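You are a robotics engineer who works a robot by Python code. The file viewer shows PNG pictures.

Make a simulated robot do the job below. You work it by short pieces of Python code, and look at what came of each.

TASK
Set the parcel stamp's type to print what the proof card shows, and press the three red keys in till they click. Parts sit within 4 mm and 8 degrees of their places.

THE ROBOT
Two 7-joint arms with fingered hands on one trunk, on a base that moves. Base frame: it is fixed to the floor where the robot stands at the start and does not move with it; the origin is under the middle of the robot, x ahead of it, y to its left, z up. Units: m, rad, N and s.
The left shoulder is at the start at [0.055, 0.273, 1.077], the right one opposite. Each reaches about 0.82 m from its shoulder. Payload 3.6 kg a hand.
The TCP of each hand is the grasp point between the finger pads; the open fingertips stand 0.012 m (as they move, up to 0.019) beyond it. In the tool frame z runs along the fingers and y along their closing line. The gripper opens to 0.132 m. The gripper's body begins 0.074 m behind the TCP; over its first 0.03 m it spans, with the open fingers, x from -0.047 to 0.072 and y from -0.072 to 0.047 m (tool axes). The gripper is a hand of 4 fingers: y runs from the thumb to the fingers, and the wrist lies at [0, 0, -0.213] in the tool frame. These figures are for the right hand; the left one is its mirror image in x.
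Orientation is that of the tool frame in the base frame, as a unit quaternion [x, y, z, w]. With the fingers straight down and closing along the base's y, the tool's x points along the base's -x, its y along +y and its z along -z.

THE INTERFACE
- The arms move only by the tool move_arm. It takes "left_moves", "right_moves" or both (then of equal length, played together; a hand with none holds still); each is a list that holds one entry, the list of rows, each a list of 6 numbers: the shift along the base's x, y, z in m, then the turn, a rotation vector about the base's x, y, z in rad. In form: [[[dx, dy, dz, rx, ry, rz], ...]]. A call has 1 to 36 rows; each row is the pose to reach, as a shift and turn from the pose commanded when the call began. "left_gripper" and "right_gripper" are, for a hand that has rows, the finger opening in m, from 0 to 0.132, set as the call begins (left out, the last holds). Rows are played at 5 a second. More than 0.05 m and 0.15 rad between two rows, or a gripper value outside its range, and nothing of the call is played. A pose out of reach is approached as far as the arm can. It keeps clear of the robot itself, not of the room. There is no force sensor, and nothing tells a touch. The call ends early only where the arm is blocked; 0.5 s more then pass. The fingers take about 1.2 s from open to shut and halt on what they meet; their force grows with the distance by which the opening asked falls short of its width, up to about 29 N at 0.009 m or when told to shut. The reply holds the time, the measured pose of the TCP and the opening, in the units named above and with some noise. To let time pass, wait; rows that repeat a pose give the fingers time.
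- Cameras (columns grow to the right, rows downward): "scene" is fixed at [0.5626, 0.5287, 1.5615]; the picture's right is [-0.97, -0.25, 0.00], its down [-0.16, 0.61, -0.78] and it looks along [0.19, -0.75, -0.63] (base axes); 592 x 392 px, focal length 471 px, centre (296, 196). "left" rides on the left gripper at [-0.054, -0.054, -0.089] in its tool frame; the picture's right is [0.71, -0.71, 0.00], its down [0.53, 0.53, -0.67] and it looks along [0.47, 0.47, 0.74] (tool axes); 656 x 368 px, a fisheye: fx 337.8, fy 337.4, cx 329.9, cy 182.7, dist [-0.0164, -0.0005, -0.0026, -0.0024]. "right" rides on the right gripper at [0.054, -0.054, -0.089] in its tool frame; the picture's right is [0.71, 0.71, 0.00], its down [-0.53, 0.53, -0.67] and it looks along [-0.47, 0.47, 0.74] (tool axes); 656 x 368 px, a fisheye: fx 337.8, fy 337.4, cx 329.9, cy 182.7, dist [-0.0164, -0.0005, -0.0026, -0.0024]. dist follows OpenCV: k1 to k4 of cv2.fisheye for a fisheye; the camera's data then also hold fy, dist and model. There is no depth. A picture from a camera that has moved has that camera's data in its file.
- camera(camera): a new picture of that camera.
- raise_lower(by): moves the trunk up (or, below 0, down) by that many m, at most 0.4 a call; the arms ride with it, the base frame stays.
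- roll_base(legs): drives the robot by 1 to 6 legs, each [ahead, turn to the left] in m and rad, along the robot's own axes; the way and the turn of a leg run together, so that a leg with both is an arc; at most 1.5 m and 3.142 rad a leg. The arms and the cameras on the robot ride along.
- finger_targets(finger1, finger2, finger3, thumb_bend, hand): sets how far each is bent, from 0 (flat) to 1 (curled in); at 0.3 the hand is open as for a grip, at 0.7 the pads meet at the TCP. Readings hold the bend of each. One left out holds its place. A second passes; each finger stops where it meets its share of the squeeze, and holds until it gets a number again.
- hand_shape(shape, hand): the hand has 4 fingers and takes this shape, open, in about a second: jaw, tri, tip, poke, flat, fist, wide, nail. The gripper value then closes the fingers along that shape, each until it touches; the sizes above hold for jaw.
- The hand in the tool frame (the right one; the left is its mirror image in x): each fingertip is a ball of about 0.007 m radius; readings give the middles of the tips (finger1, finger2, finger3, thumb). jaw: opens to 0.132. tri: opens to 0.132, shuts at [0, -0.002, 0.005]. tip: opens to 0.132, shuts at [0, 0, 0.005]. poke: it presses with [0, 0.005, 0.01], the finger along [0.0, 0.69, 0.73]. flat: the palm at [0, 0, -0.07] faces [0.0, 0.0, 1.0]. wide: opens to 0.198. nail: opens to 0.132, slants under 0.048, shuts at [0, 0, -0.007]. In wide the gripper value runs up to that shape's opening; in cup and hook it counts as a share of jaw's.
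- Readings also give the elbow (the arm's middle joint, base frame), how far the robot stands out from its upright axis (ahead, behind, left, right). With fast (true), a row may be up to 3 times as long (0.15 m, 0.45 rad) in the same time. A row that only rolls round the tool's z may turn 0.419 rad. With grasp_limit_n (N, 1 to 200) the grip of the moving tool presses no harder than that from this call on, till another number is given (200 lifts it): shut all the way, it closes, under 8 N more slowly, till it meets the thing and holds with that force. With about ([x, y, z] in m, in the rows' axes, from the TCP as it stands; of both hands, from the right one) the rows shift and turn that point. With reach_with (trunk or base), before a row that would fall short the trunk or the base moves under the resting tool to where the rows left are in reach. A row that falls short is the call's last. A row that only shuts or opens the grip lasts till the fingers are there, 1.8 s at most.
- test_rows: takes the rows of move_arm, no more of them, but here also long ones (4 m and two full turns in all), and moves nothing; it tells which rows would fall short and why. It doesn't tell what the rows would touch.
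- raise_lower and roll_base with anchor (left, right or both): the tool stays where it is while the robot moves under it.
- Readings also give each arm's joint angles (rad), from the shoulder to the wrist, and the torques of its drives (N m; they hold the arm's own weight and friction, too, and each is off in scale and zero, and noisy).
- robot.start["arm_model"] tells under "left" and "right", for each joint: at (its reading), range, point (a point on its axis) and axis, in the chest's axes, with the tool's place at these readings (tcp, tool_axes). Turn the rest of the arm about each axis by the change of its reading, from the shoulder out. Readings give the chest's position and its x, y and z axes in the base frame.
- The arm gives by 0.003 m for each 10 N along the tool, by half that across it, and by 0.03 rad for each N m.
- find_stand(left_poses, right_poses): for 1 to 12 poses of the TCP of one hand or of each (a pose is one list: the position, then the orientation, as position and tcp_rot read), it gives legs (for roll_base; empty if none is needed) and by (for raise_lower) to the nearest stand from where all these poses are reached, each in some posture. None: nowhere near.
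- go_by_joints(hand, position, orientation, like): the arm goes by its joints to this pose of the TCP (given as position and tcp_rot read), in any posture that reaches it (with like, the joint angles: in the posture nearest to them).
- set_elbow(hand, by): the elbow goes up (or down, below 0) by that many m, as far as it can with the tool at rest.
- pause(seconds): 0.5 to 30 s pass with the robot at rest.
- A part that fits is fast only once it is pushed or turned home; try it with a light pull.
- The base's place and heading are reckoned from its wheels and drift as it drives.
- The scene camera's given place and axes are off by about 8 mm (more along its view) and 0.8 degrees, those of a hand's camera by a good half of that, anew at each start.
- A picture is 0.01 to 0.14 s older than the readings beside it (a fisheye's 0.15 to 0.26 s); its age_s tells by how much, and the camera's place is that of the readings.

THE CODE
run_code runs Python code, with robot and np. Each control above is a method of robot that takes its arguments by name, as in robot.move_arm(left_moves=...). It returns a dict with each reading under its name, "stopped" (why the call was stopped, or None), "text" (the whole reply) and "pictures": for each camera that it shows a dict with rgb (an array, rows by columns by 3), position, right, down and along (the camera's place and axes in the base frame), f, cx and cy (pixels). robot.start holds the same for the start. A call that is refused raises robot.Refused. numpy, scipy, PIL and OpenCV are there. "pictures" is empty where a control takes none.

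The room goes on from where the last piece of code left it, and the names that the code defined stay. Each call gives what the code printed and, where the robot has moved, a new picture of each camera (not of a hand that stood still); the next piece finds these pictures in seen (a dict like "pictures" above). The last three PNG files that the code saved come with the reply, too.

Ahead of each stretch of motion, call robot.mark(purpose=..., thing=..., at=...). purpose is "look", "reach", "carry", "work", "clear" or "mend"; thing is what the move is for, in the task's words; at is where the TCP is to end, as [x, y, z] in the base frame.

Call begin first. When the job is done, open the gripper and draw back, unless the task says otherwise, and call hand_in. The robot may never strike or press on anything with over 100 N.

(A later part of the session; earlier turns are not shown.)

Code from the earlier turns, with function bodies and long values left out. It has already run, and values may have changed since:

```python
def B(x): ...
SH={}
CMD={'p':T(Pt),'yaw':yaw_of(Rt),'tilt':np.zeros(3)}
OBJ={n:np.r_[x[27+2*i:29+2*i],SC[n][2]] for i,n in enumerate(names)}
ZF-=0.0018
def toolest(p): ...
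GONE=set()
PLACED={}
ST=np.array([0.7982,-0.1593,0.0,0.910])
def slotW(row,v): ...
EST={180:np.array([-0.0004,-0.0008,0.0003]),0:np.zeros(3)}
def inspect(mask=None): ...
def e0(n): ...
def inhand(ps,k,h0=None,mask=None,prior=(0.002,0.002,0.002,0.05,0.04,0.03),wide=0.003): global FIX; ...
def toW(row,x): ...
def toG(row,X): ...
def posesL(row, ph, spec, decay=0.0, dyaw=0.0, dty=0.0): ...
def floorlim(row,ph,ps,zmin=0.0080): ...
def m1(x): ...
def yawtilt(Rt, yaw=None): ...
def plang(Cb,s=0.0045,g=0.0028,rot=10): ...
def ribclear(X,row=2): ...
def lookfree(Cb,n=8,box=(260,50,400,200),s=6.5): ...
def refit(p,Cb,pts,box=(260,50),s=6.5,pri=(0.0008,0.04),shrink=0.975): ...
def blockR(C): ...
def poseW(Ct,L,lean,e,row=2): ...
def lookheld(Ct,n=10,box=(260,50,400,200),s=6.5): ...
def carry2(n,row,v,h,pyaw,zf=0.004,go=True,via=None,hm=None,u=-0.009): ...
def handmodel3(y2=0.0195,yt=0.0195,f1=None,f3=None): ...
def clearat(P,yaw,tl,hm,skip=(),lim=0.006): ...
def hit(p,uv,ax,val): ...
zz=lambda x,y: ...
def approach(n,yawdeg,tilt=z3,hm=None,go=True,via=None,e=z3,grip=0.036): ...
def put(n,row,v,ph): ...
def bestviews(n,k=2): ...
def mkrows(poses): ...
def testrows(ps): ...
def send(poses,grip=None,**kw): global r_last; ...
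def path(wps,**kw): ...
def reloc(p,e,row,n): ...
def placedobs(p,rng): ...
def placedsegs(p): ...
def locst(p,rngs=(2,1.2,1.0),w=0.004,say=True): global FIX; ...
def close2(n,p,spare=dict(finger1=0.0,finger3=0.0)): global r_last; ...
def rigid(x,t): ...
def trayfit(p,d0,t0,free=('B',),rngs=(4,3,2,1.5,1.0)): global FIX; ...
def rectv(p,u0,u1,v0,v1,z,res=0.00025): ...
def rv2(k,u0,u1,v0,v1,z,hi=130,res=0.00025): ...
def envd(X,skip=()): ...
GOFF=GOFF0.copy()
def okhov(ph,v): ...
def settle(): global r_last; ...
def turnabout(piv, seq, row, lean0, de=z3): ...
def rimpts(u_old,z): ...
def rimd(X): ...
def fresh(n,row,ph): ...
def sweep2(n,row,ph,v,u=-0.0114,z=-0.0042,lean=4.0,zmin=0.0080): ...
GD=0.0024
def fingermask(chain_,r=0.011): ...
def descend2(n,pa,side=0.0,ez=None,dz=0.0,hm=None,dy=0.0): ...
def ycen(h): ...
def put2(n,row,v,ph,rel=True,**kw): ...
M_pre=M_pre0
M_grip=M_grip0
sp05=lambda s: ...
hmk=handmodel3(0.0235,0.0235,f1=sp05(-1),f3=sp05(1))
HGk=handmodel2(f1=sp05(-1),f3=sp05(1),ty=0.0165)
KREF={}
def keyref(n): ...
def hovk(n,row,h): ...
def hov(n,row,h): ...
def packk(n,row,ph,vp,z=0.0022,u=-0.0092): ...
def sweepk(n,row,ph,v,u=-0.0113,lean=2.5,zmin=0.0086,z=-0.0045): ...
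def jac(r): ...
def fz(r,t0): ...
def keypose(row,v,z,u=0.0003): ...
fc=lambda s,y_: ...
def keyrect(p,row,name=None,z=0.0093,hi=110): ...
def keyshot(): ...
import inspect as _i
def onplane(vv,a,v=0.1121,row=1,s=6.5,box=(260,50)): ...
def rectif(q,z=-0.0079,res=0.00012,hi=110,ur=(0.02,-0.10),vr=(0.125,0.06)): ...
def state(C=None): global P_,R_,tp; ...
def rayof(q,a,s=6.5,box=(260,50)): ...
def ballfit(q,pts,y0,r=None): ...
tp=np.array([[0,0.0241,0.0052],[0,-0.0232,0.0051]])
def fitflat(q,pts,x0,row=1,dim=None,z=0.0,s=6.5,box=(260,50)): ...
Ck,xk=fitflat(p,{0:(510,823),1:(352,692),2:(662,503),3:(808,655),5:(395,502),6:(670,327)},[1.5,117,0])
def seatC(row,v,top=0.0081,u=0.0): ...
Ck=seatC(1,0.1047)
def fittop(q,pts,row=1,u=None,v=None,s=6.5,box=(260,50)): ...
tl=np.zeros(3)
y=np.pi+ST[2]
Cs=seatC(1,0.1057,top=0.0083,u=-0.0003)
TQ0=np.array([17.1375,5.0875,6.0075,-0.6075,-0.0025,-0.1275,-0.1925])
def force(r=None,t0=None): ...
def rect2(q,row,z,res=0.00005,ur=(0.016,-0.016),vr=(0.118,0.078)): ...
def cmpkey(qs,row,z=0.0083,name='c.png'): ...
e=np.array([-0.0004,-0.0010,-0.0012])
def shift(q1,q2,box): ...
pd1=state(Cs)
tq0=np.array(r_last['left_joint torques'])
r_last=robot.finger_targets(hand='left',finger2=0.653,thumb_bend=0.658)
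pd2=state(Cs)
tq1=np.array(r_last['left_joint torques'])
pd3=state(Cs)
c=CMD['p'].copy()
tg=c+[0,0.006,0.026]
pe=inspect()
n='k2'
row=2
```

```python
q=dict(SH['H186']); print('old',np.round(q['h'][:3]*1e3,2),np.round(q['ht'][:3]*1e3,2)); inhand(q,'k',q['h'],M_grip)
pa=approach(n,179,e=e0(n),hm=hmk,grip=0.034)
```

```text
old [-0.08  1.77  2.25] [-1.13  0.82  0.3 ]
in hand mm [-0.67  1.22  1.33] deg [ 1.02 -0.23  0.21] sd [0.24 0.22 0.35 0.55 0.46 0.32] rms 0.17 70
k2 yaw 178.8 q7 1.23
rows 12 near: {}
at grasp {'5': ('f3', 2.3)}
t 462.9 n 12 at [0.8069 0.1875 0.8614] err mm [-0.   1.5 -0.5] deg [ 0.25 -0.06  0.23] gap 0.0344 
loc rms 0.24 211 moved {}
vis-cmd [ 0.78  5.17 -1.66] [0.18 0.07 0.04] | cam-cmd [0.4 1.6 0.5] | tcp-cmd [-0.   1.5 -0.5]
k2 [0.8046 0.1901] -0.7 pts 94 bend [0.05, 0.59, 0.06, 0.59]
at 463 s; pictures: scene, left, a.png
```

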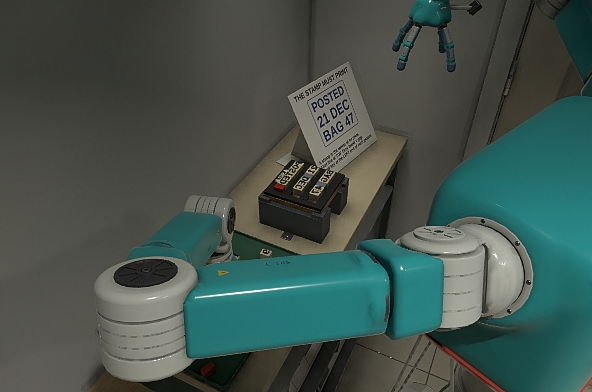

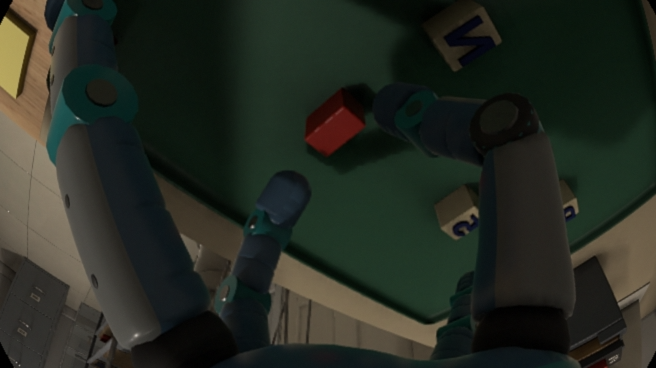

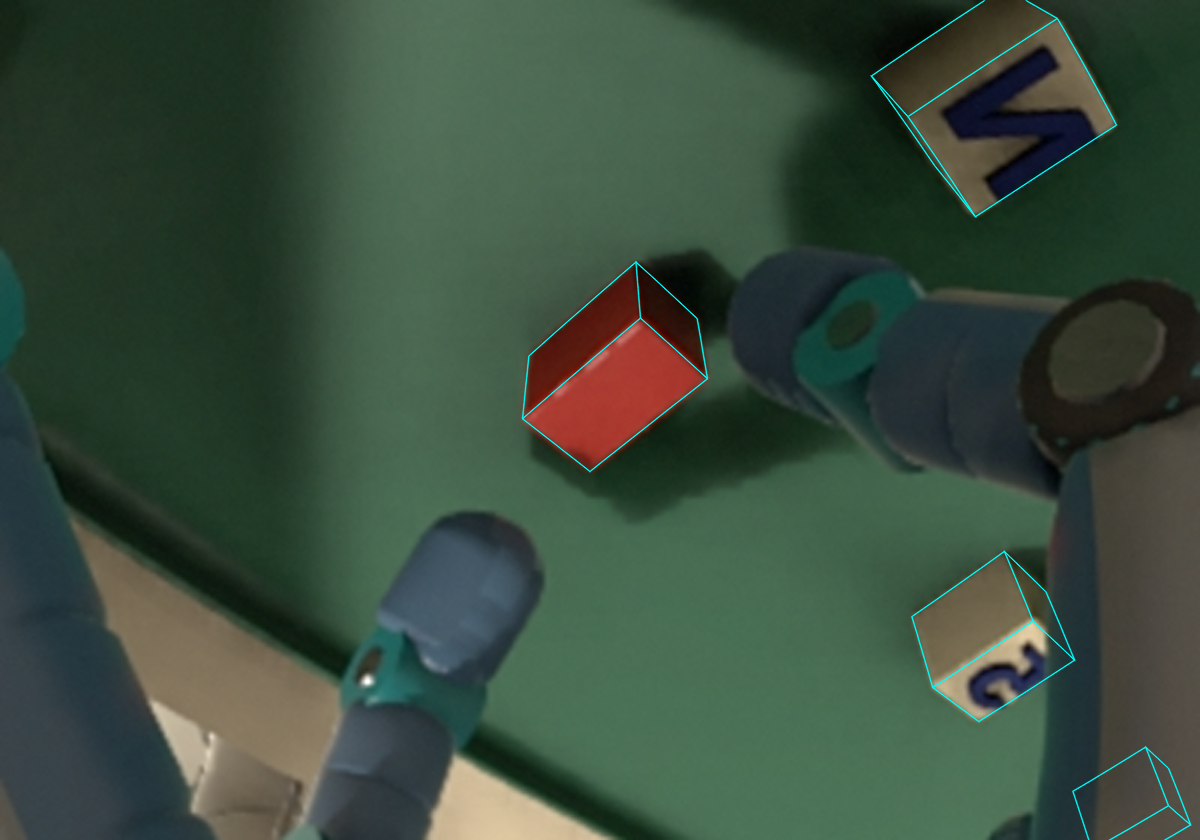

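```python
src=_i.getsource(hovk).replace("t2=(yc-0.0003)/0.55; t=0.6*t1+0.4*t2","t2=(yc-0.0008)/0.55; t=0.5*t1+0.5*t2"); exec(src,globals())
pd=descend2(n,pa,ez=-0.0015,hm=hmk,dz=0.0017)
```

```text
rows 5 near: {}
t 464.0 n 5 at [0.8073 0.1867 0.8422] err mm [ 1.2  0.6 -1.4] deg [-0.22 -0.26  0.15] gap 0.0344 
tq [10.2  6.3  5.2  0.5]
loc rms 0.26 240 moved {}
vis-cmd [ 1.74  4.19 -1.15] [-0.21 -0.08  0.11] | cam-cmd [ 1.6 -0.3  0.5] | tcp-cmd [ 1.2  0.6 -1.4]
k2 [0.8046 0.19  ] -0.7 pts 98 bend [0.05, 0.59, 0.06, 0.59]
to go tool [-0.01  1.63  2.05] yaw -0.08
at 464 s; pictures: scene, left, a.png
```

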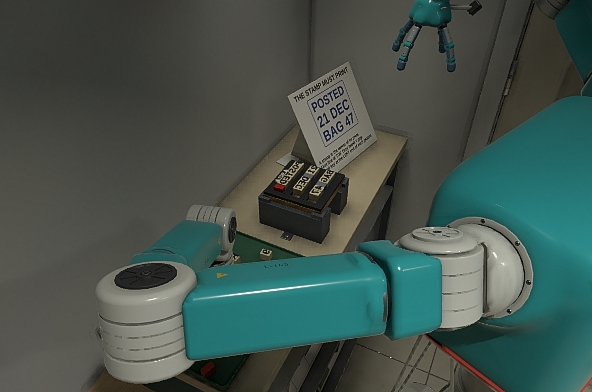

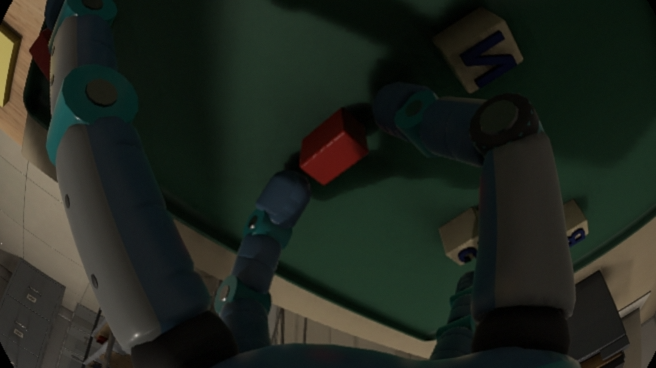

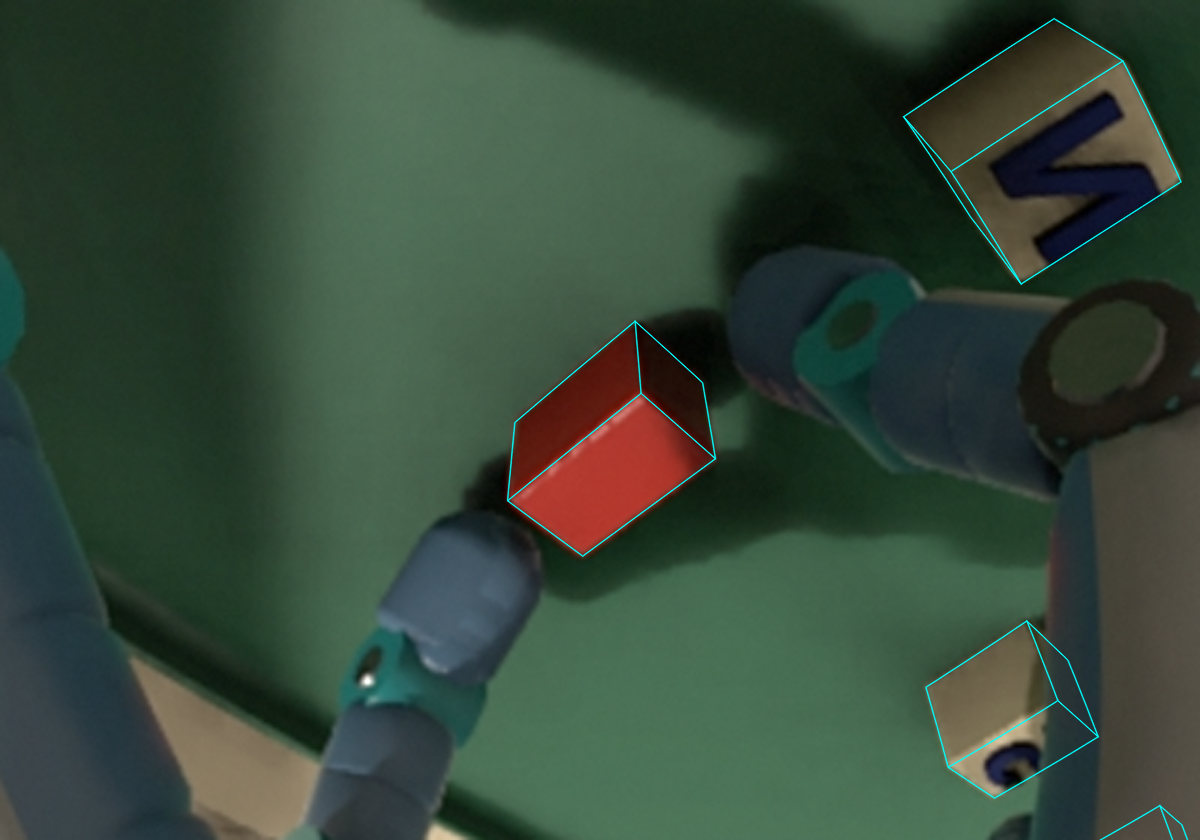

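```python
q=dict(pd); inhand(q,'k',np.array([0,0.0028,0.0042,0,0,0.]),M_pre,prior=(0.004,0.004,0.004,0.01,0.01,0.03))
zs=[k_ for k_ in SH if k_[0]=='Z' and abs(SH[k_]['read']['t']-435.5)<0.3]; q2=dict(SH[zs[0]]); inhand(q2,'k',np.array([0.0005,0.0025,0.0035,0,0,0.]),M_pre,prior=(0.004,0.004,0.004,0.01,0.01,0.03))
P2,R2=toolest(q2); print('true',np.round(R2.T@(toW(1,[xk[0]*1e-3,xk[1]*1e-3,0.016])-P2)*1e3,2))
```

```text
in hand mm [0.23 3.17 4.43] deg [ 0.76 -0.86 -0.14] sd [0.15 0.13 0.24 0.32 0.29 0.28] rms 0.26 101
in hand mm [0.57 2.3  3.42] deg [ 0.44 -0.33  0.53] sd [0.19 0.17 0.3  0.35 0.36 0.33] rms 0.19 91
true [-0.3   1.55  1.95]
at 464 s; pictures: none, as the robot has not moved
```

```python
P_,R_=toolest(pd); c=CMD['p']+R_@np.array([0,0.0017,0.001]); send([(c,CMD['yaw'],CMD['tilt'])]*2)
r_last=robot.finger_targets(hand='left',finger2=0.654,thumb_bend=0.658,finger1=0.0,finger3=0.0); print(r_last['left_fingertips'])
h=keyref(n); q=dict(SH[list(SH)[-1]]); hf=inhand(q,'k',h,M_grip)
```

```text
t 464.6 n 2 at [0.8048 0.1873 0.8419] err mm [ 0.4  1.2 -0.7] deg [-0.22 -0.26 -0.01] gap 0.0344 
[[-0.0981, 0.0005, -0.0114], [0.0008, 0.0162, 0.0062], [0.0985, 0.0005, -0.0116], [-0.0002, -0.0145, 0.0057]]
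loc rms 0.27 217 moved {'k2': [-1.1, 0.0, -0.6]}
vis-cmd [ 0.75  3.68 -0.98] [-0.18 -0.17  0.06] | cam-cmd [ 0.1 -0.6  1.2] | tcp-cmd [-0.7  1.1  1.1]
key in hand [-0.26  1.69  3.81] [-0.17 -0.18  0.59] pts 73
in hand mm [0.48 2.31 4.67] deg [ 0.33 -2.27  0.96] sd [0.23 0.22 0.37 0.67 0.4  0.36] rms 0.15 69
at 466 s; pictures: scene, left, b.png
```

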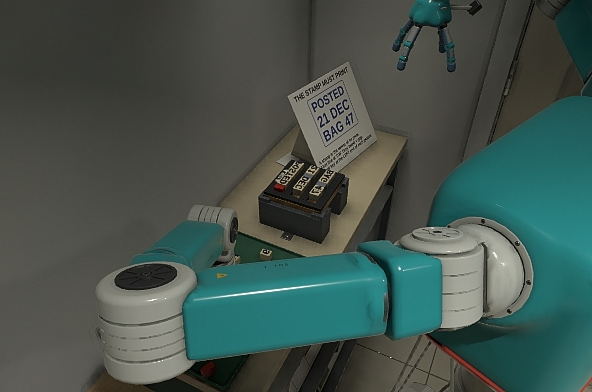

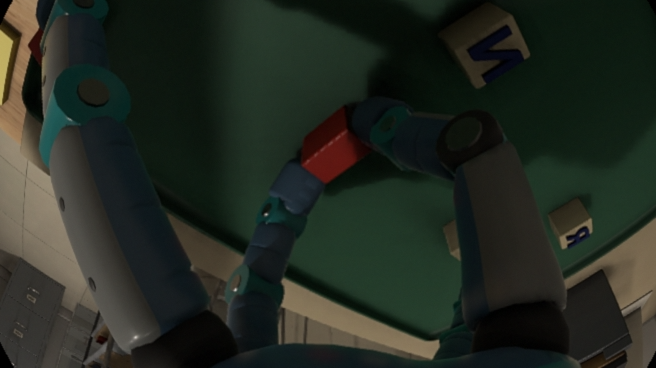

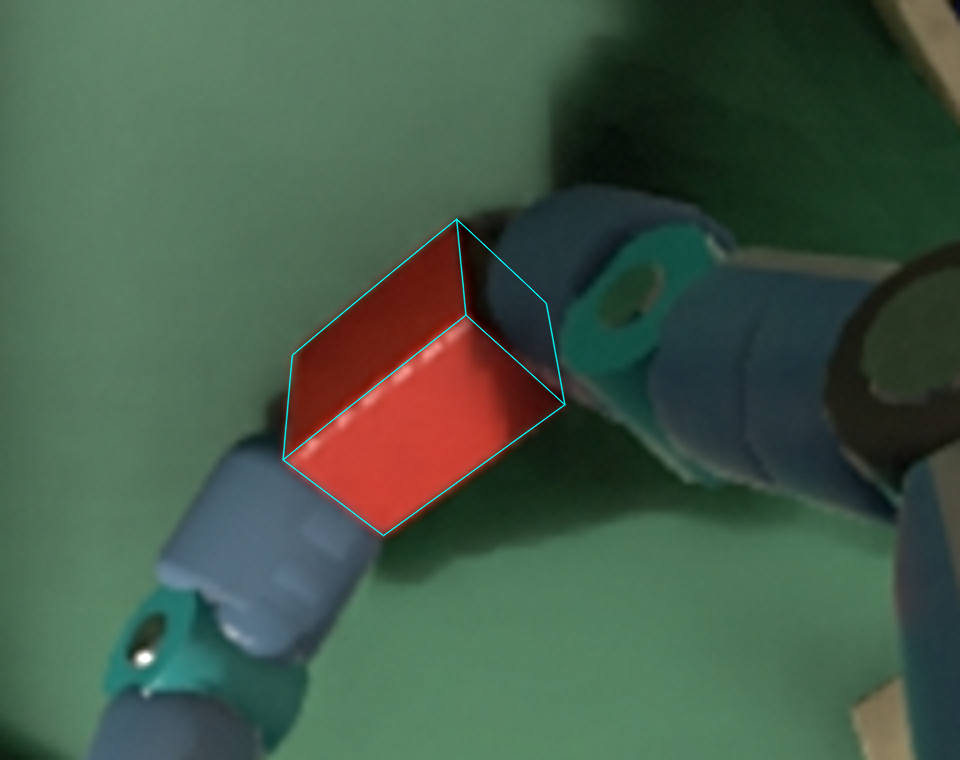

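```python
EST[180]=np.array([-0.0004,-0.0011,-0.0002])
ph=fresh(n,row,carry2(n,row,0.1100,h,180,zf=0.0045,hm=HGk))
```

```text
rows 15 near: {'@C': ('held', 14, 3.6)}
t 468.9 n 15 at [ 0.8003 -0.1063  0.9372] err mm [ 1.  -2.  -0.8] deg [-0.06  0.32 -0.13] gap 0.0858 
in hand mm [-0.39  0.77  2.66] deg [ 1.17 -0.98  0.52] sd [0.26 0.25 0.39 0.79 0.51 0.39] rms 0.17 63
loc rms 0.17 450 sd [0.06 0.07 0.08] vis-cmd [0.82 0.54 2.06] [ 0.16  0.11 -0.14] | cam-cmd [ 2.1  0.3 -0.7] | tcp-cmd [ 1.  -2.  -0.8]
foot u,v,z mm [  3.67 111.37   9.45] yaw -0.73 lean u,v [-12.06  -1.1 ]
t [ 0.7 -0.2] near edge [ -6.95 111.64   7.11] far edge [ 14.56 111.37  11.74] tips u,z [-12.6  19.7  17.6  24.7] tq [15.5  5.8  5.8 -0.6 -0.2]
  Ea u,v,z [-0.28 71.76 -9.11] yaw -0.4 sd [0.21 0.48 0.63] rms 0.29 30
in hand mm [-0.6   0.62  2.33] deg [ 1.83 -0.44  0.6 ] sd [0.23 0.24 0.36 0.81 0.46 0.38] rms 0.19 68
loc rms 0.17 443 sd [0.06 0.07 0.08] vis-cmd [ 1.04 -0.54 -0.13] [ 0.1   0.11 -0.17] | cam-cmd [ 1.9  0.4 -0.7] | tcp-cmd [ 0.9 -1.7 -0.8]
foot u,v,z mm [  4.15 110.33   7.65] yaw -0.82 lean u,v [-12.7   -0.49]
t [ 0.3 -0.5] near edge [ -6.53 110.43   4.82] far edge [ 14.92 110.13   9.7 ] tips u,z [-12.4  17.5  17.8  22.5] tq [15.5  6.2  6.1 -0.6 -0.1]
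  Ea u,v,z [ 0.06 72.48 -7.87] yaw 0.1 sd [0.2  0.46 0.57] rms 0.34 32
  C u,v,z [ 0.01 90.48 -7.97] yaw -0.3 sd [0.42 0.85 1.16] rms 0.06 12
at 469 s; pictures: scene, left, a.png
```

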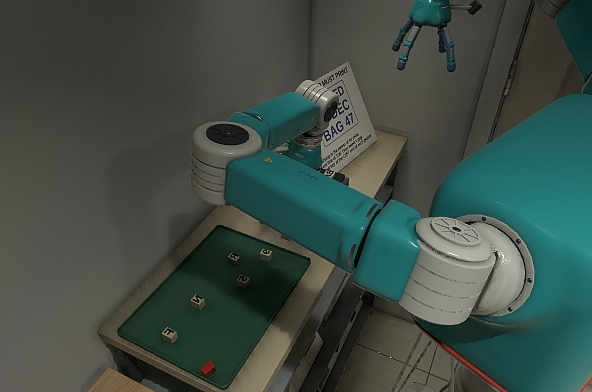

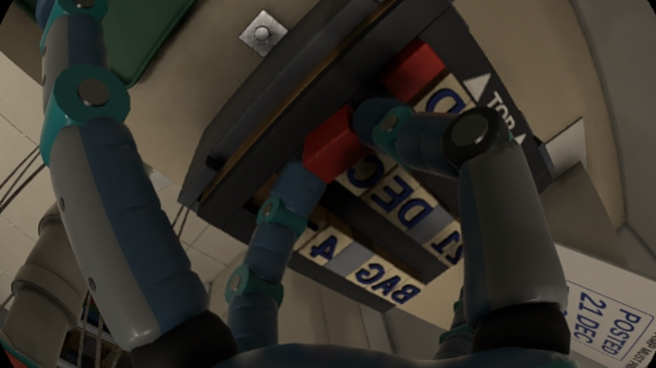

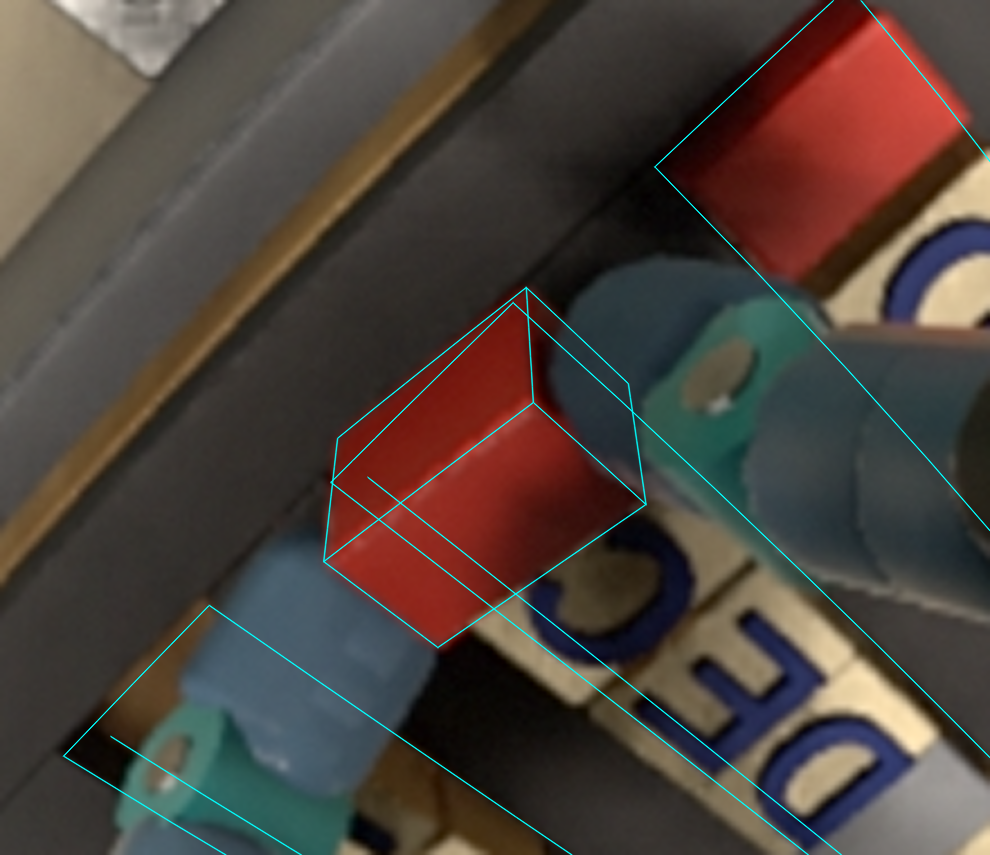

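```python
KREF[n][2]+=0.0007; ph=hov(n,row,ph['h'])
ph=packk(n,row,ph,0.1035,z=0.0024,u=-0.0092); ph=fresh(n,row,ph)
```

```text
in hand mm [-0.54  0.66  2.39] deg [ 1.9  -0.53  0.57] sd [0.23 0.24 0.37 0.84 0.47 0.41] rms 0.18 68
loc rms 0.17 443 sd [0.06 0.07 0.08] vis-cmd [ 1.04 -0.54 -0.12] [ 0.11  0.1  -0.17] | cam-cmd [ 1.9  0.4 -0.7] | tcp-cmd [ 0.9 -1.7 -0.8]
foot u,v,z mm [  4.14 110.29   7.61] yaw -0.79 lean u,v [-12.79  -0.59]
t [-0.3 -0.4] near edge [ -6.62 110.24   4.45] far edge [ 14.83 109.95   9.36] tips u,z [-12.4  17.5  17.8  22.6] tq [15.5  6.2  6.1 -0.6 -0.1]
  Ea u,v,z [ 0.04 72.48 -7.93] yaw -0.1 sd [0.19 0.45 0.57] rms 0.33 31
  C u,v,z [ 0.01 90.47 -7.97] yaw -0.3 sd [0.42 0.85 1.16] rms 0.05 12
t 470.4 n 4 at [ 0.7965 -0.1119  0.9355] err mm [-0.2 -1.  -0.5] deg [ 0.06  0.01 -0.02] gap 0.0858 
in hand mm [-0.51  0.67  2.42] deg [ 1.58 -0.76  0.63] sd [0.26 0.26 0.43 0.89 0.48 0.42] rms 0.16 66
loc rms 0.18 450 sd [0.06 0.07 0.06] vis-cmd [0.38 1.12 0.4 ] [ 0.25 -0.05  0.09] | cam-cmd [ 0.7 -3.   0.1] | tcp-cmd [-0.2 -1.  -0.5]
foot u,v,z mm [  0.86 105.4    6.02] yaw 0.01 lean u,v [-12.6   -1.16]
t [-0.3 -0.4] near edge [ -9.9  105.22   2.94] far edge [ 11.56 105.22   7.78] tips u,z [-15.6  15.9  14.5  21.1] tq [16.2  5.2  6.4 -0.8 -0.2]
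  Ea u,v,z [ 0.34 72.9  -7.26] yaw 0.6 sd [0.32 0.75 0.96] rms 0.17 24
at 470 s; pictures: scene, left, a.png
```

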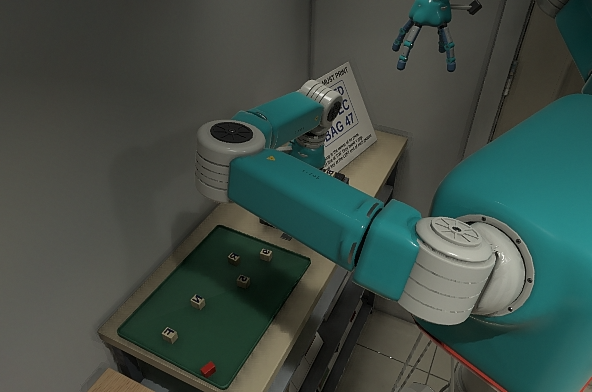

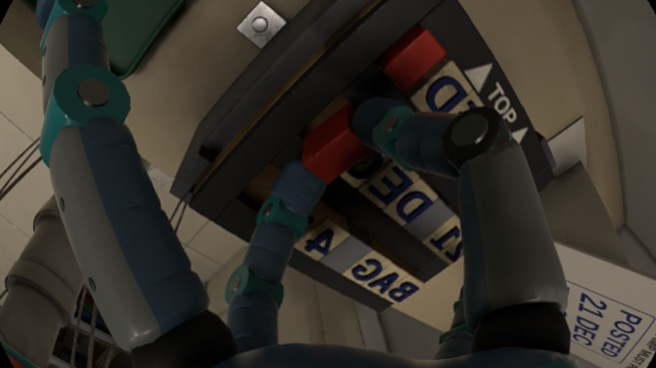

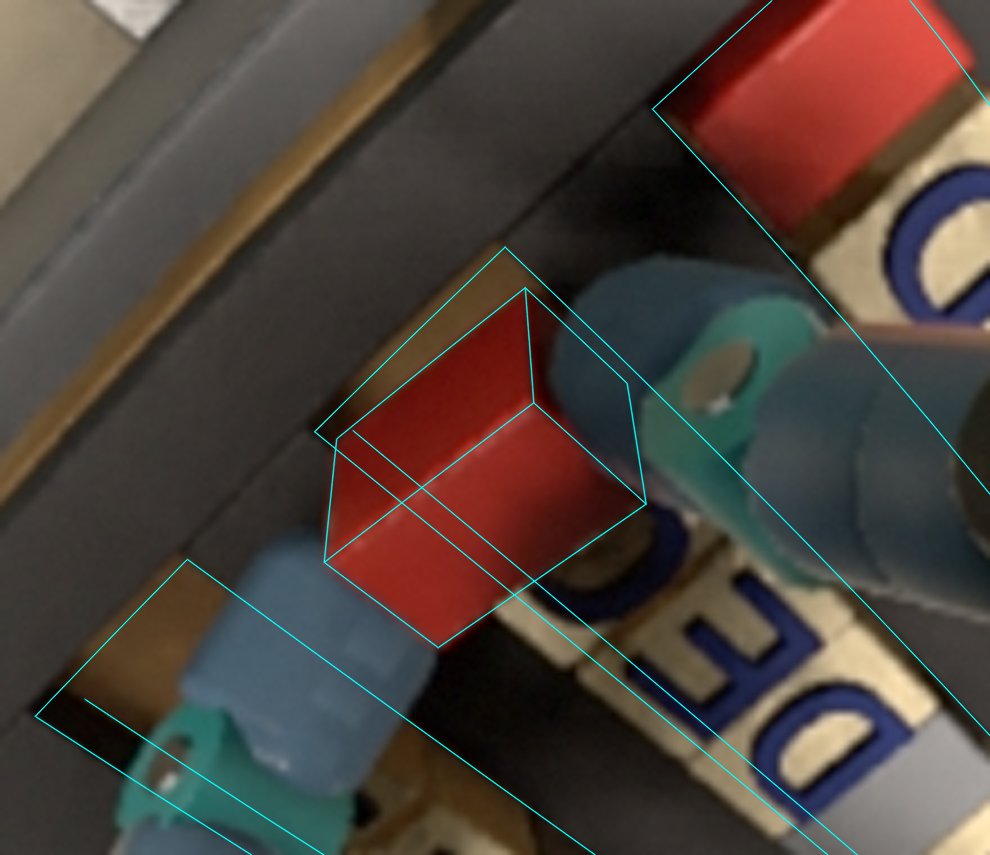

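```python
settle(); ph=hov(n,row,ph['h'])
```

```text
in hand mm [-0.52  0.64  2.38] deg [ 1.56 -0.87  0.64] sd [0.28 0.27 0.44 0.95 0.51 0.46] rms 0.17 62
loc rms 0.18 441 sd [0.06 0.07 0.06] vis-cmd [ 0.11 -0.34  0.16] [ 0.21 -0.09  0.1 ] | cam-cmd [ 0.8 -2.9  0.2] | tcp-cmd [-0.1 -0.9 -0.4]
foot u,v,z mm [  0.61 103.97   5.83] yaw 0.02 lean u,v [-12.61  -1.23]
t [-0.3 -0.4] near edge [-10.15 103.77   2.7 ] far edge [ 11.31 103.77   7.55] tips u,z [-15.9  15.7  14.3  20.8] tq [15.9  5.9  6.  -0.1 -0.2]
  Ea u,v,z [ 0.33 72.77 -7.35] yaw 0.4 sd [0.35 0.81 1.08] rms 0.19 22
at 471 s; pictures: scene, a.png
```

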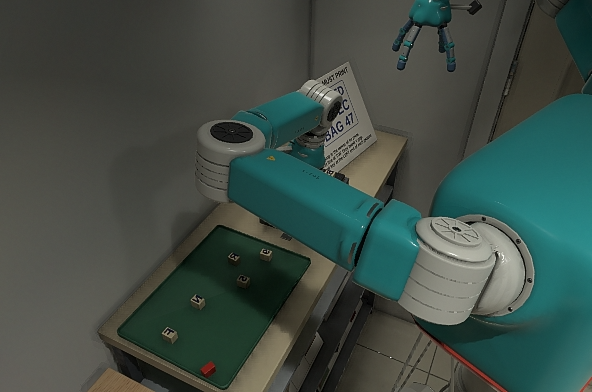

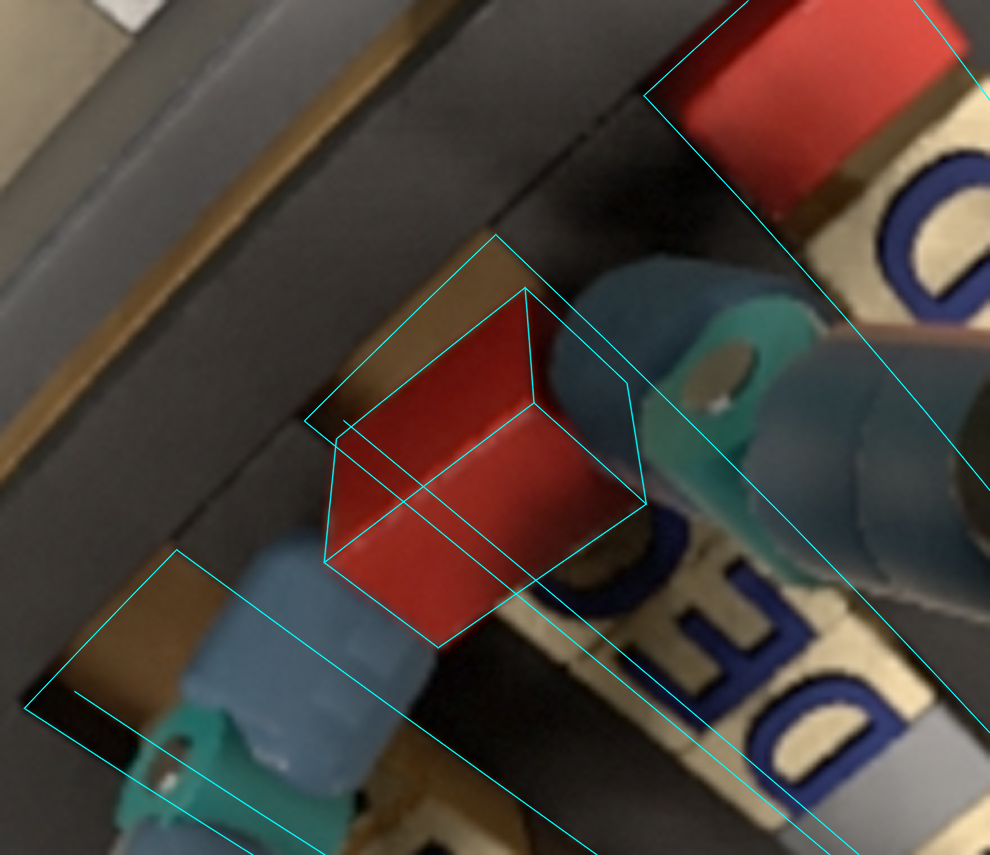

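```python
PLACED['C']=slotW(2,0.0890)
send(floorlim(row,ph,posesL(row,ph,[(-0.0091,0.1047,0.0005,-0.01),(-0.0089,0.1048,-0.0016,-0.025),(-0.009,0.1048,-0.002,-0.035)],0.0,0),0.0086)); settle(); ph=hov(n,row,ph['h'])
```

```text
t 471.8 n 3 at [ 0.7987 -0.1117  0.9296] err mm [ 0.1 -1.8 -1.4] deg [-0.2  -0.15  0.05] gap 0.0858 
in hand mm [-0.32  0.84  2.69] deg [ 1.62 -1.05  0.45] sd [0.29 0.29 0.46 0.87 0.49 0.42] rms 0.17 62
loc rms 0.19 454 sd [0.05 0.07 0.06] vis-cmd [ 0.09 -0.27 -0.38] [ 0.07 -0.31  0.14] | cam-cmd [ 0.1 -2.   0.1] | tcp-cmd [ 0.2 -1.9 -1.4]
foot u,v,z mm [  1.79 104.85  -0.11] yaw 0.28 lean u,v [-10.94  -1.26]
t [-0.  -0.1] near edge [ -8.97 104.78  -2.56] far edge [ 12.63 104.88   1.65] tips u,z [-14.3  10.6  16.   14.8] tq [16.4  5.3  6.2 -0.2 -0.1]
  Ea u,v,z [-0.03 71.76 -8.3 ] yaw -0.3 sd [0.18 0.44 0.49] rms 0.28 32
  C u,v,z [-0.01 89.26 -8.02] yaw -0.3 sd [0.44 0.83 1.11] rms 0.11 13
at 472 s; pictures: scene, left, a.png
```

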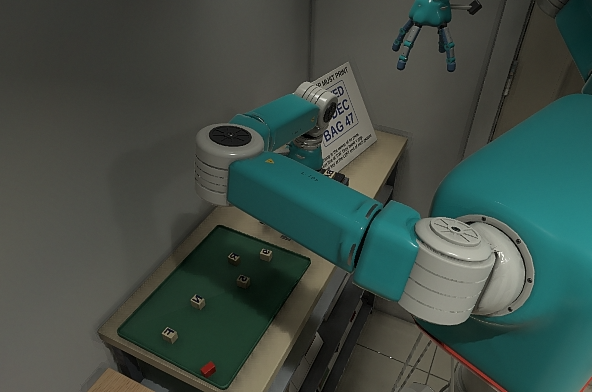

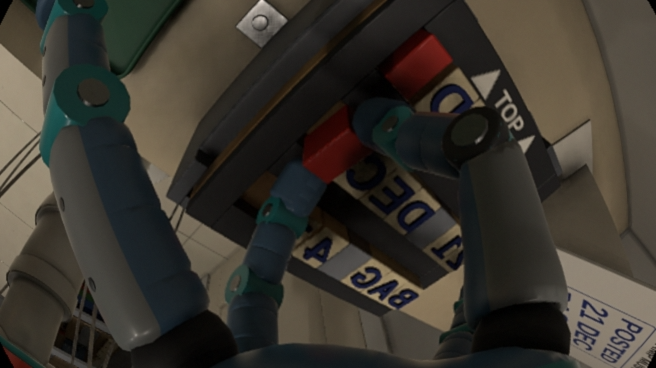

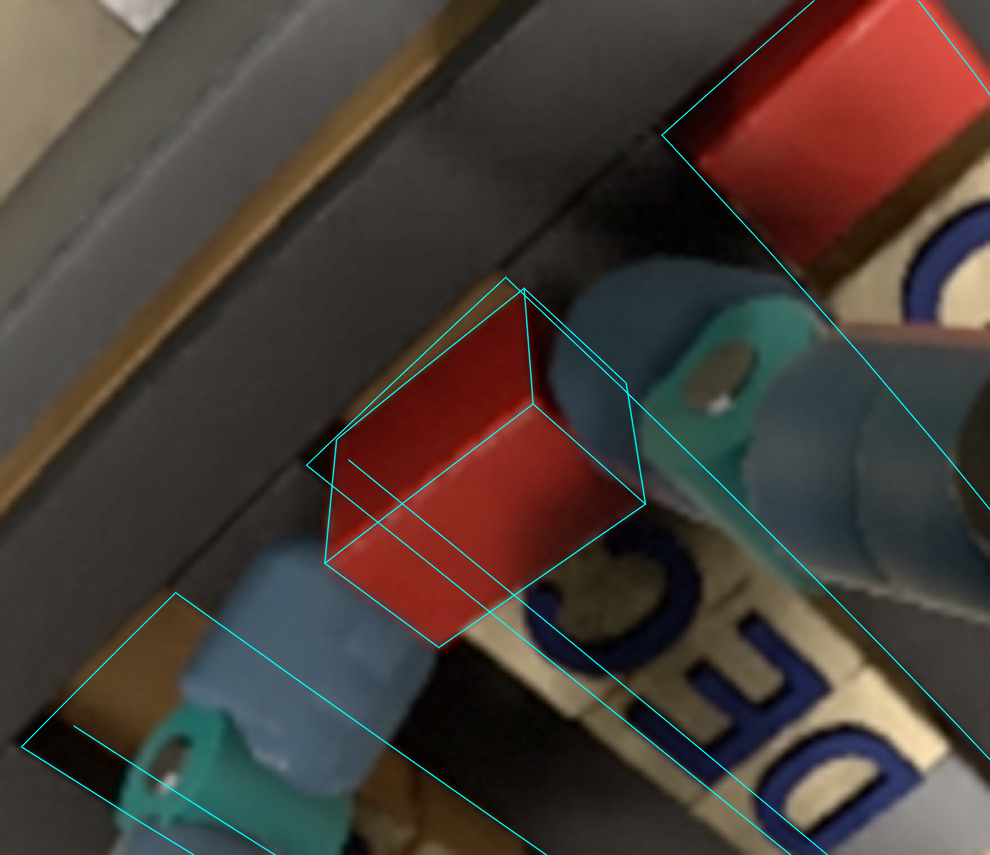

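```python
ph=sweepk(n,row,ph,0.1050,u=-0.0111,lean=2.5,zmin=0.0086,z=-0.0044); print(force(t0=np.array([16.0,5.6,6.0,-0.4,-0.15,-0.13,-0.19])))
```

```text
t 473.8 n 6 at [ 0.801  -0.1102  0.9265] err mm [ 1.3 -0.5 -1.2] deg [ 0.15 -0.14 -0.16] gap 0.0858 
in hand mm [-0.3   1.01  2.5 ] deg [ 0.89 -0.77 -0.08] sd [0.27 0.28 0.43 0.76 0.49 0.4 ] rms 0.22 72
loc rms 0.19 445 sd [0.04 0.08 0.06] vis-cmd [0.5  0.72 0.23] [ 0.16 -0.24 -0.13] | cam-cmd [ 0.4 -1.5 -0. ] | tcp-cmd [ 1.2 -0.8 -1.3]
foot u,v,z mm [  0.11 105.93  -2.78] yaw 0.43 lean u,v [-1.69 -0.94]
t [-0.2  0.3] near edge [-10.86 105.88  -3.36] far edge [ 11.13 106.04  -2.71] tips u,z [-15.9   9.3  15.5  10.6] tq [17.2  5.8  6.1 -0.3 -0.2]
  Ea u,v,z [ 0.29 72.68 -7.58] yaw 0.4 sd [0.22 0.39 0.43] rms 0.24 41
  C u,v,z [-0.02 89.23 -7.95] yaw -0.4 sd [0.5  0.7  0.85] rms 0.12 15
face -10.96 IN
[ 0.1 -0.3 -2.1]
at 474 s; pictures: scene, left, a.png
```

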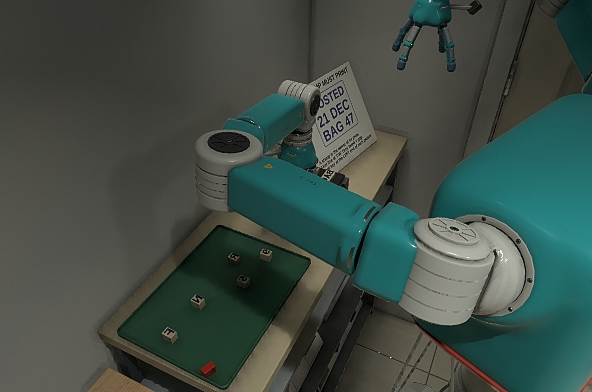

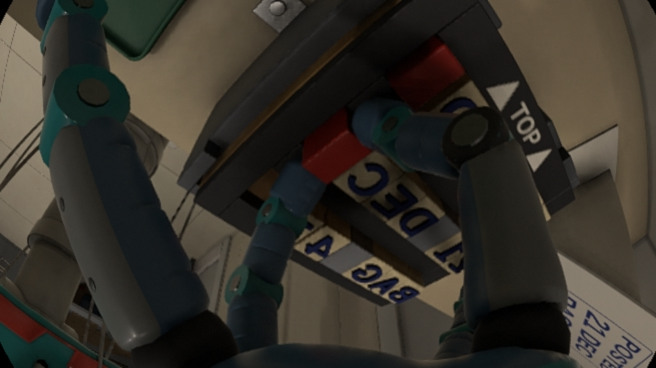

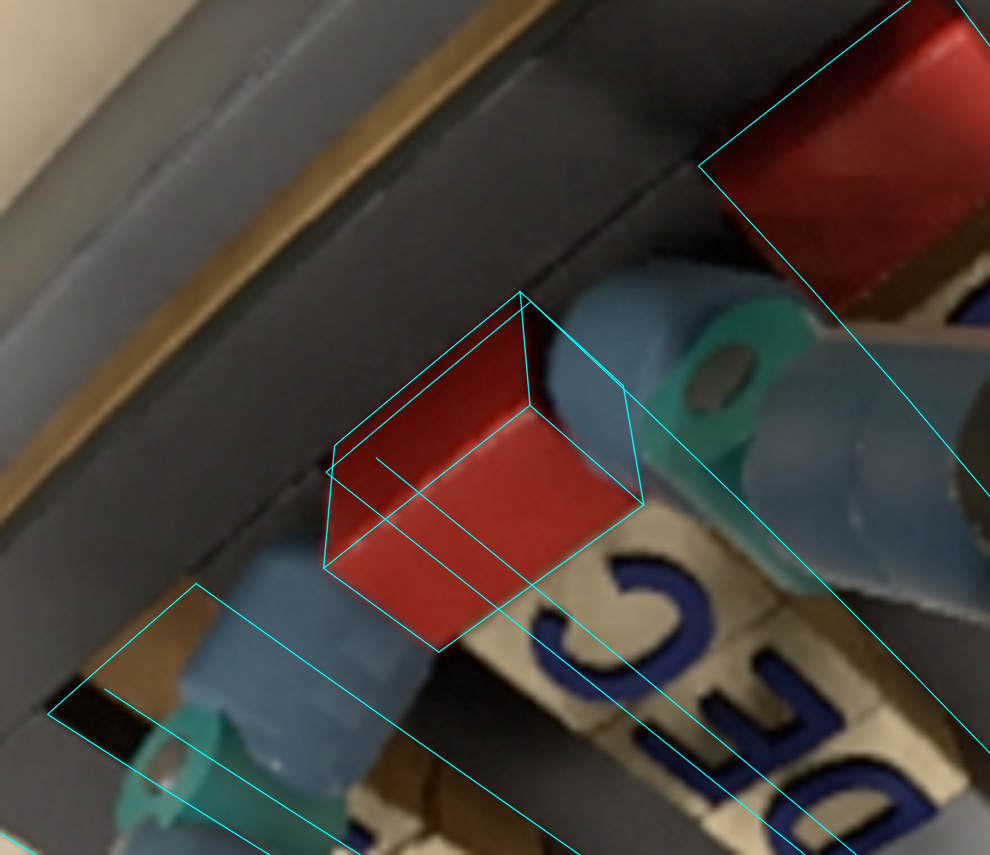

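```python
c=CMD['p'].copy(); y=CMD['yaw']; tl=CMD['tilt'].copy()
send([(c+[-0.0004,-0.0006,-0.0008],y,tl),(c+[-0.0005,-0.0008,-0.0013],y,tl)])
robot.mark(purpose='clear',thing='red key',at=[float(x) for x in B(CMD['p']+[0,0,0.012])])
r_last=robot.finger_targets(hand='left',finger2=0.622,thumb_bend=0.626)
def state(C=None,row=None):
    global P_,R_,tp
    row=row or ROWK; q=lookfree(Ck if C is None else C); P_,R_=toolest(q); tp=np.array(r_last['left_fingertips'])[[1,3]]
    print('fingers',tp[:,1:].tolist(),'tool',np.round(toG(row,P_)*1e3,1),'tips',np.round(toG(row,tp@R_.T+P_)*1e3,1).tolist(),'fz',round(fz(r_last,TQ0),1)); return q
ROWK=2; Cs=seatC(2,0.1057,top=0.0083,u=-0.0003); qa1=state(Cs)
```

```text
t 475.2 n 2 at [ 0.7998 -0.1106  0.9264] err mm [ 0.7 -0.  -0. ] deg [ 0.15 -0.14 -0.16] gap 0.0858 
loc rms 0.2 435 sd [0.04 0.08 0.06] vis-cmd [ 0.2   0.39 -0.01] [ 0.19 -0.25  0.03] | cam-cmd [ 1.1 -1.   1.1] | tcp-cmd [0.4 0.1 0.4]
fingers [[0.02, 0.0056], [-0.019, 0.0072]] tool [ -0.2 104.2  14.2] tips [[-20.1, 104.7, 8.3], [18.9, 104.5, 7.3]] fz -0.0
at 476 s; pictures: scene, a.png, b.png
```

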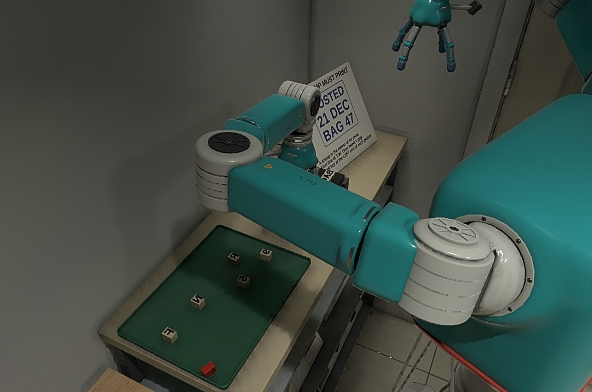

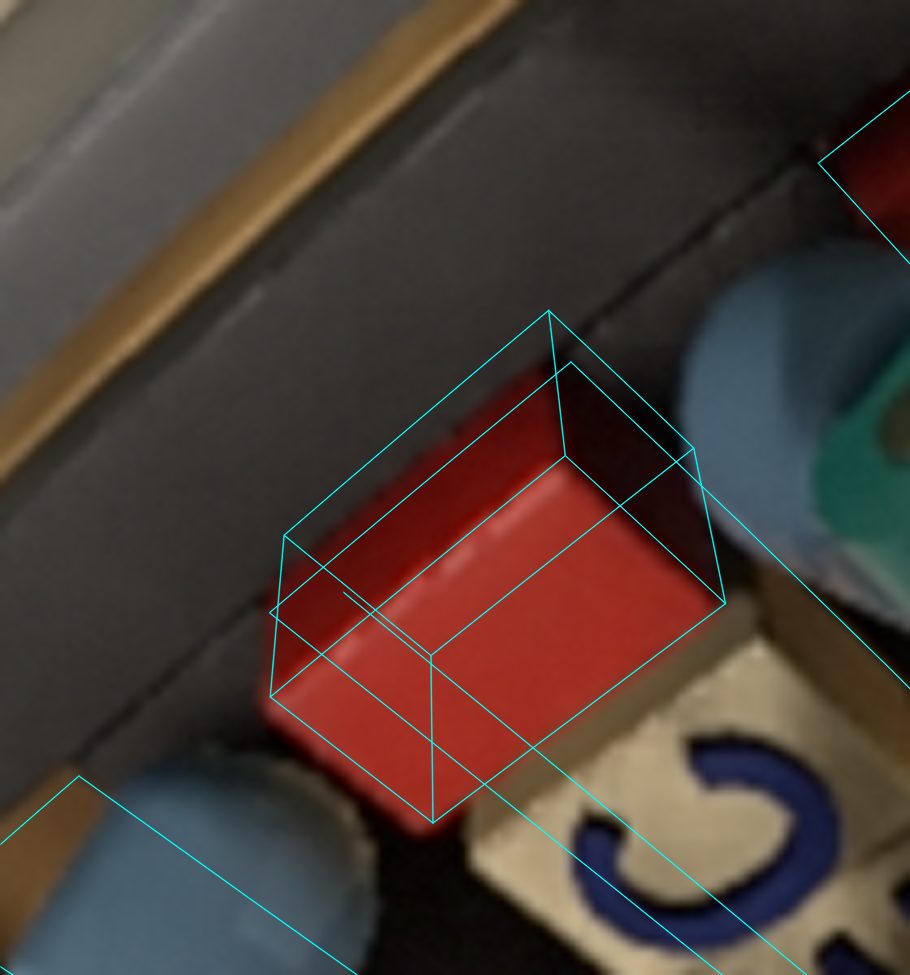

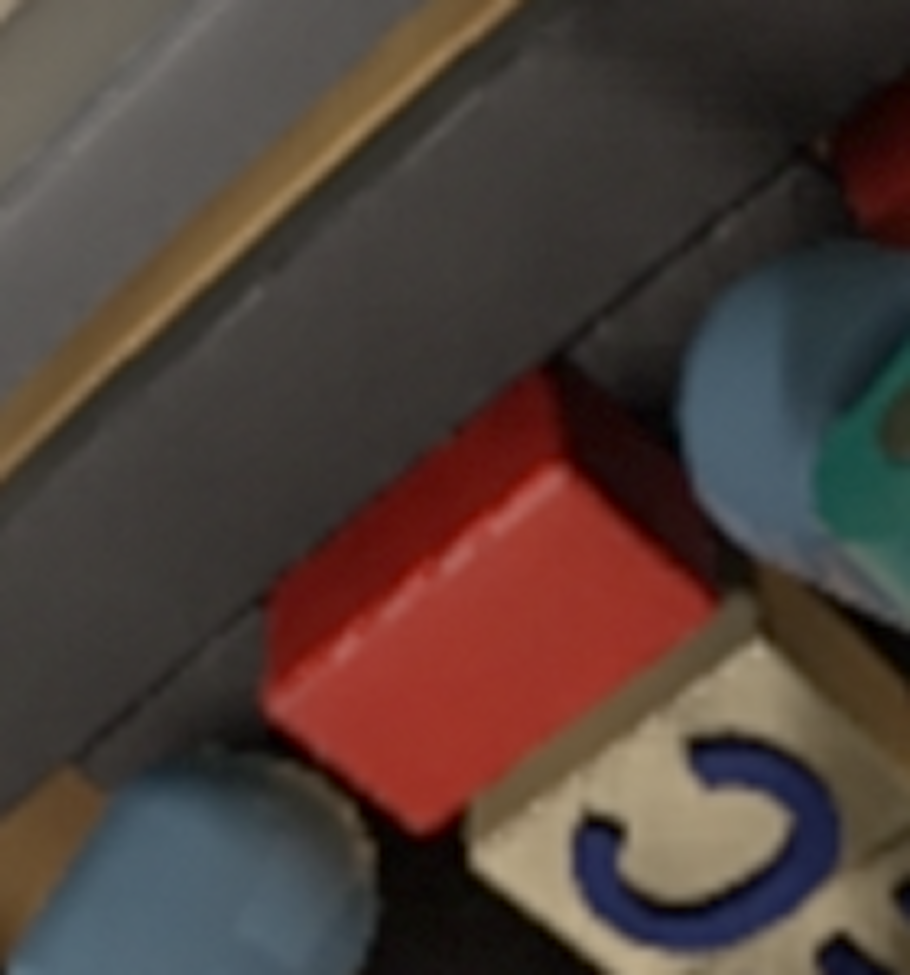

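```python
def presskey(row,e_,zlow=0.002,v=0.1060):
    global e,y,tl,r_last,TQ0
    e=np.array(e_); y=np.pi+ST[2]; tl=np.zeros(3); c=CMD['p'].copy(); tg=keypose(row,v,0.0255,u=-0.0002)
    send([(c+(tg-c)*np.array([0,0,0.25]),CMD['yaw'],CMD['tilt']),(c+(tg-c)*np.array([0.5,0.5,0.7]),y,tl),(tg,y,tl)])
    robot.mark(purpose='work',thing='red key',at=[float(x) for x in B(toW(row,[0,0.1057,0.020]))])
    r_last=robot.finger_targets(hand='left',finger2=0.705,thumb_bend=0.705); TQ0=np.array(r_last['left_joint torques']); print(r_last['left_fingertips'][1],r_last['left_fingertips'][3])
    q=state(Cs); t=toG(row,tp@R_.T+P_).mean(0); assert abs(t[0])<0.0025 and abs(t[1]-0.1058)<0.0018 and t[2]>0.0172,'not over the key'
    kp=lambda z:(keypose(row,v+0.0012*max(0,(0.021-z)/0.016),z,u=-0.0002+0.0008*max(0,(0.021-z)/0.016)),y,tl)
    send([kp(z) for z in (0.0225,0.019,0.0145,0.010,0.006,zlow+0.001,zlow,zlow)]); print('F',force()); return q,kp
qa2,kp=presskey(2,[0.0003,0.0,-0.0002]); qb1=state(Cs)
```

```text
t 477.0 n 3 at [ 0.7989 -0.1097  0.9376] err mm [-0.1 -1.3 -0.3] deg [-0.29 -0.35  0.33] gap 0.0865 
[0.0, 0.0072, 0.0052] [-0.0006, -0.006, 0.0061]
loc rms 0.21 391 sd [0.05 0.08 0.07] vis-cmd [ 0.02  0.77 -0.61] [ 0.02 -0.27  0.48] | cam-cmd [ 0.1  0.7 -2. ] | tcp-cmd [-0.  -1.2 -0.7]
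fingers [[0.0072, 0.0052], [-0.006, 0.0061]] tool [ -0.5 106.8  25.1] tips [[-7.7, 106.7, 19.9], [5.5, 107.4, 19.0]] fz 0.0
t 480.0 n 8 at [ 0.8016 -0.1085  0.9342] err mm [ 1.6 -1.5 19.8] deg [-0.57 -0.87  0.08] gap 0.0847 
F [ 2.6  2.2 40.2]
loc rms 0.2 357 sd [0.05 0.09 0.07] vis-cmd [ 2.81 -1.86 20.14] [-0.46 -0.78  0.12] | cam-cmd [ 3.2 -3.5 20.9] | tcp-cmd [ 1.6 -1.5 19.8]
fingers [[0.0079, 0.0064], [-0.0034, 0.006]] tool [  3.3 105.6  22.3] tips [[-4.5, 105.6, 15.8], [6.8, 105.0, 16.4]] fz 40.1
at 480 s; pictures: scene, left, a.png, b.png
```

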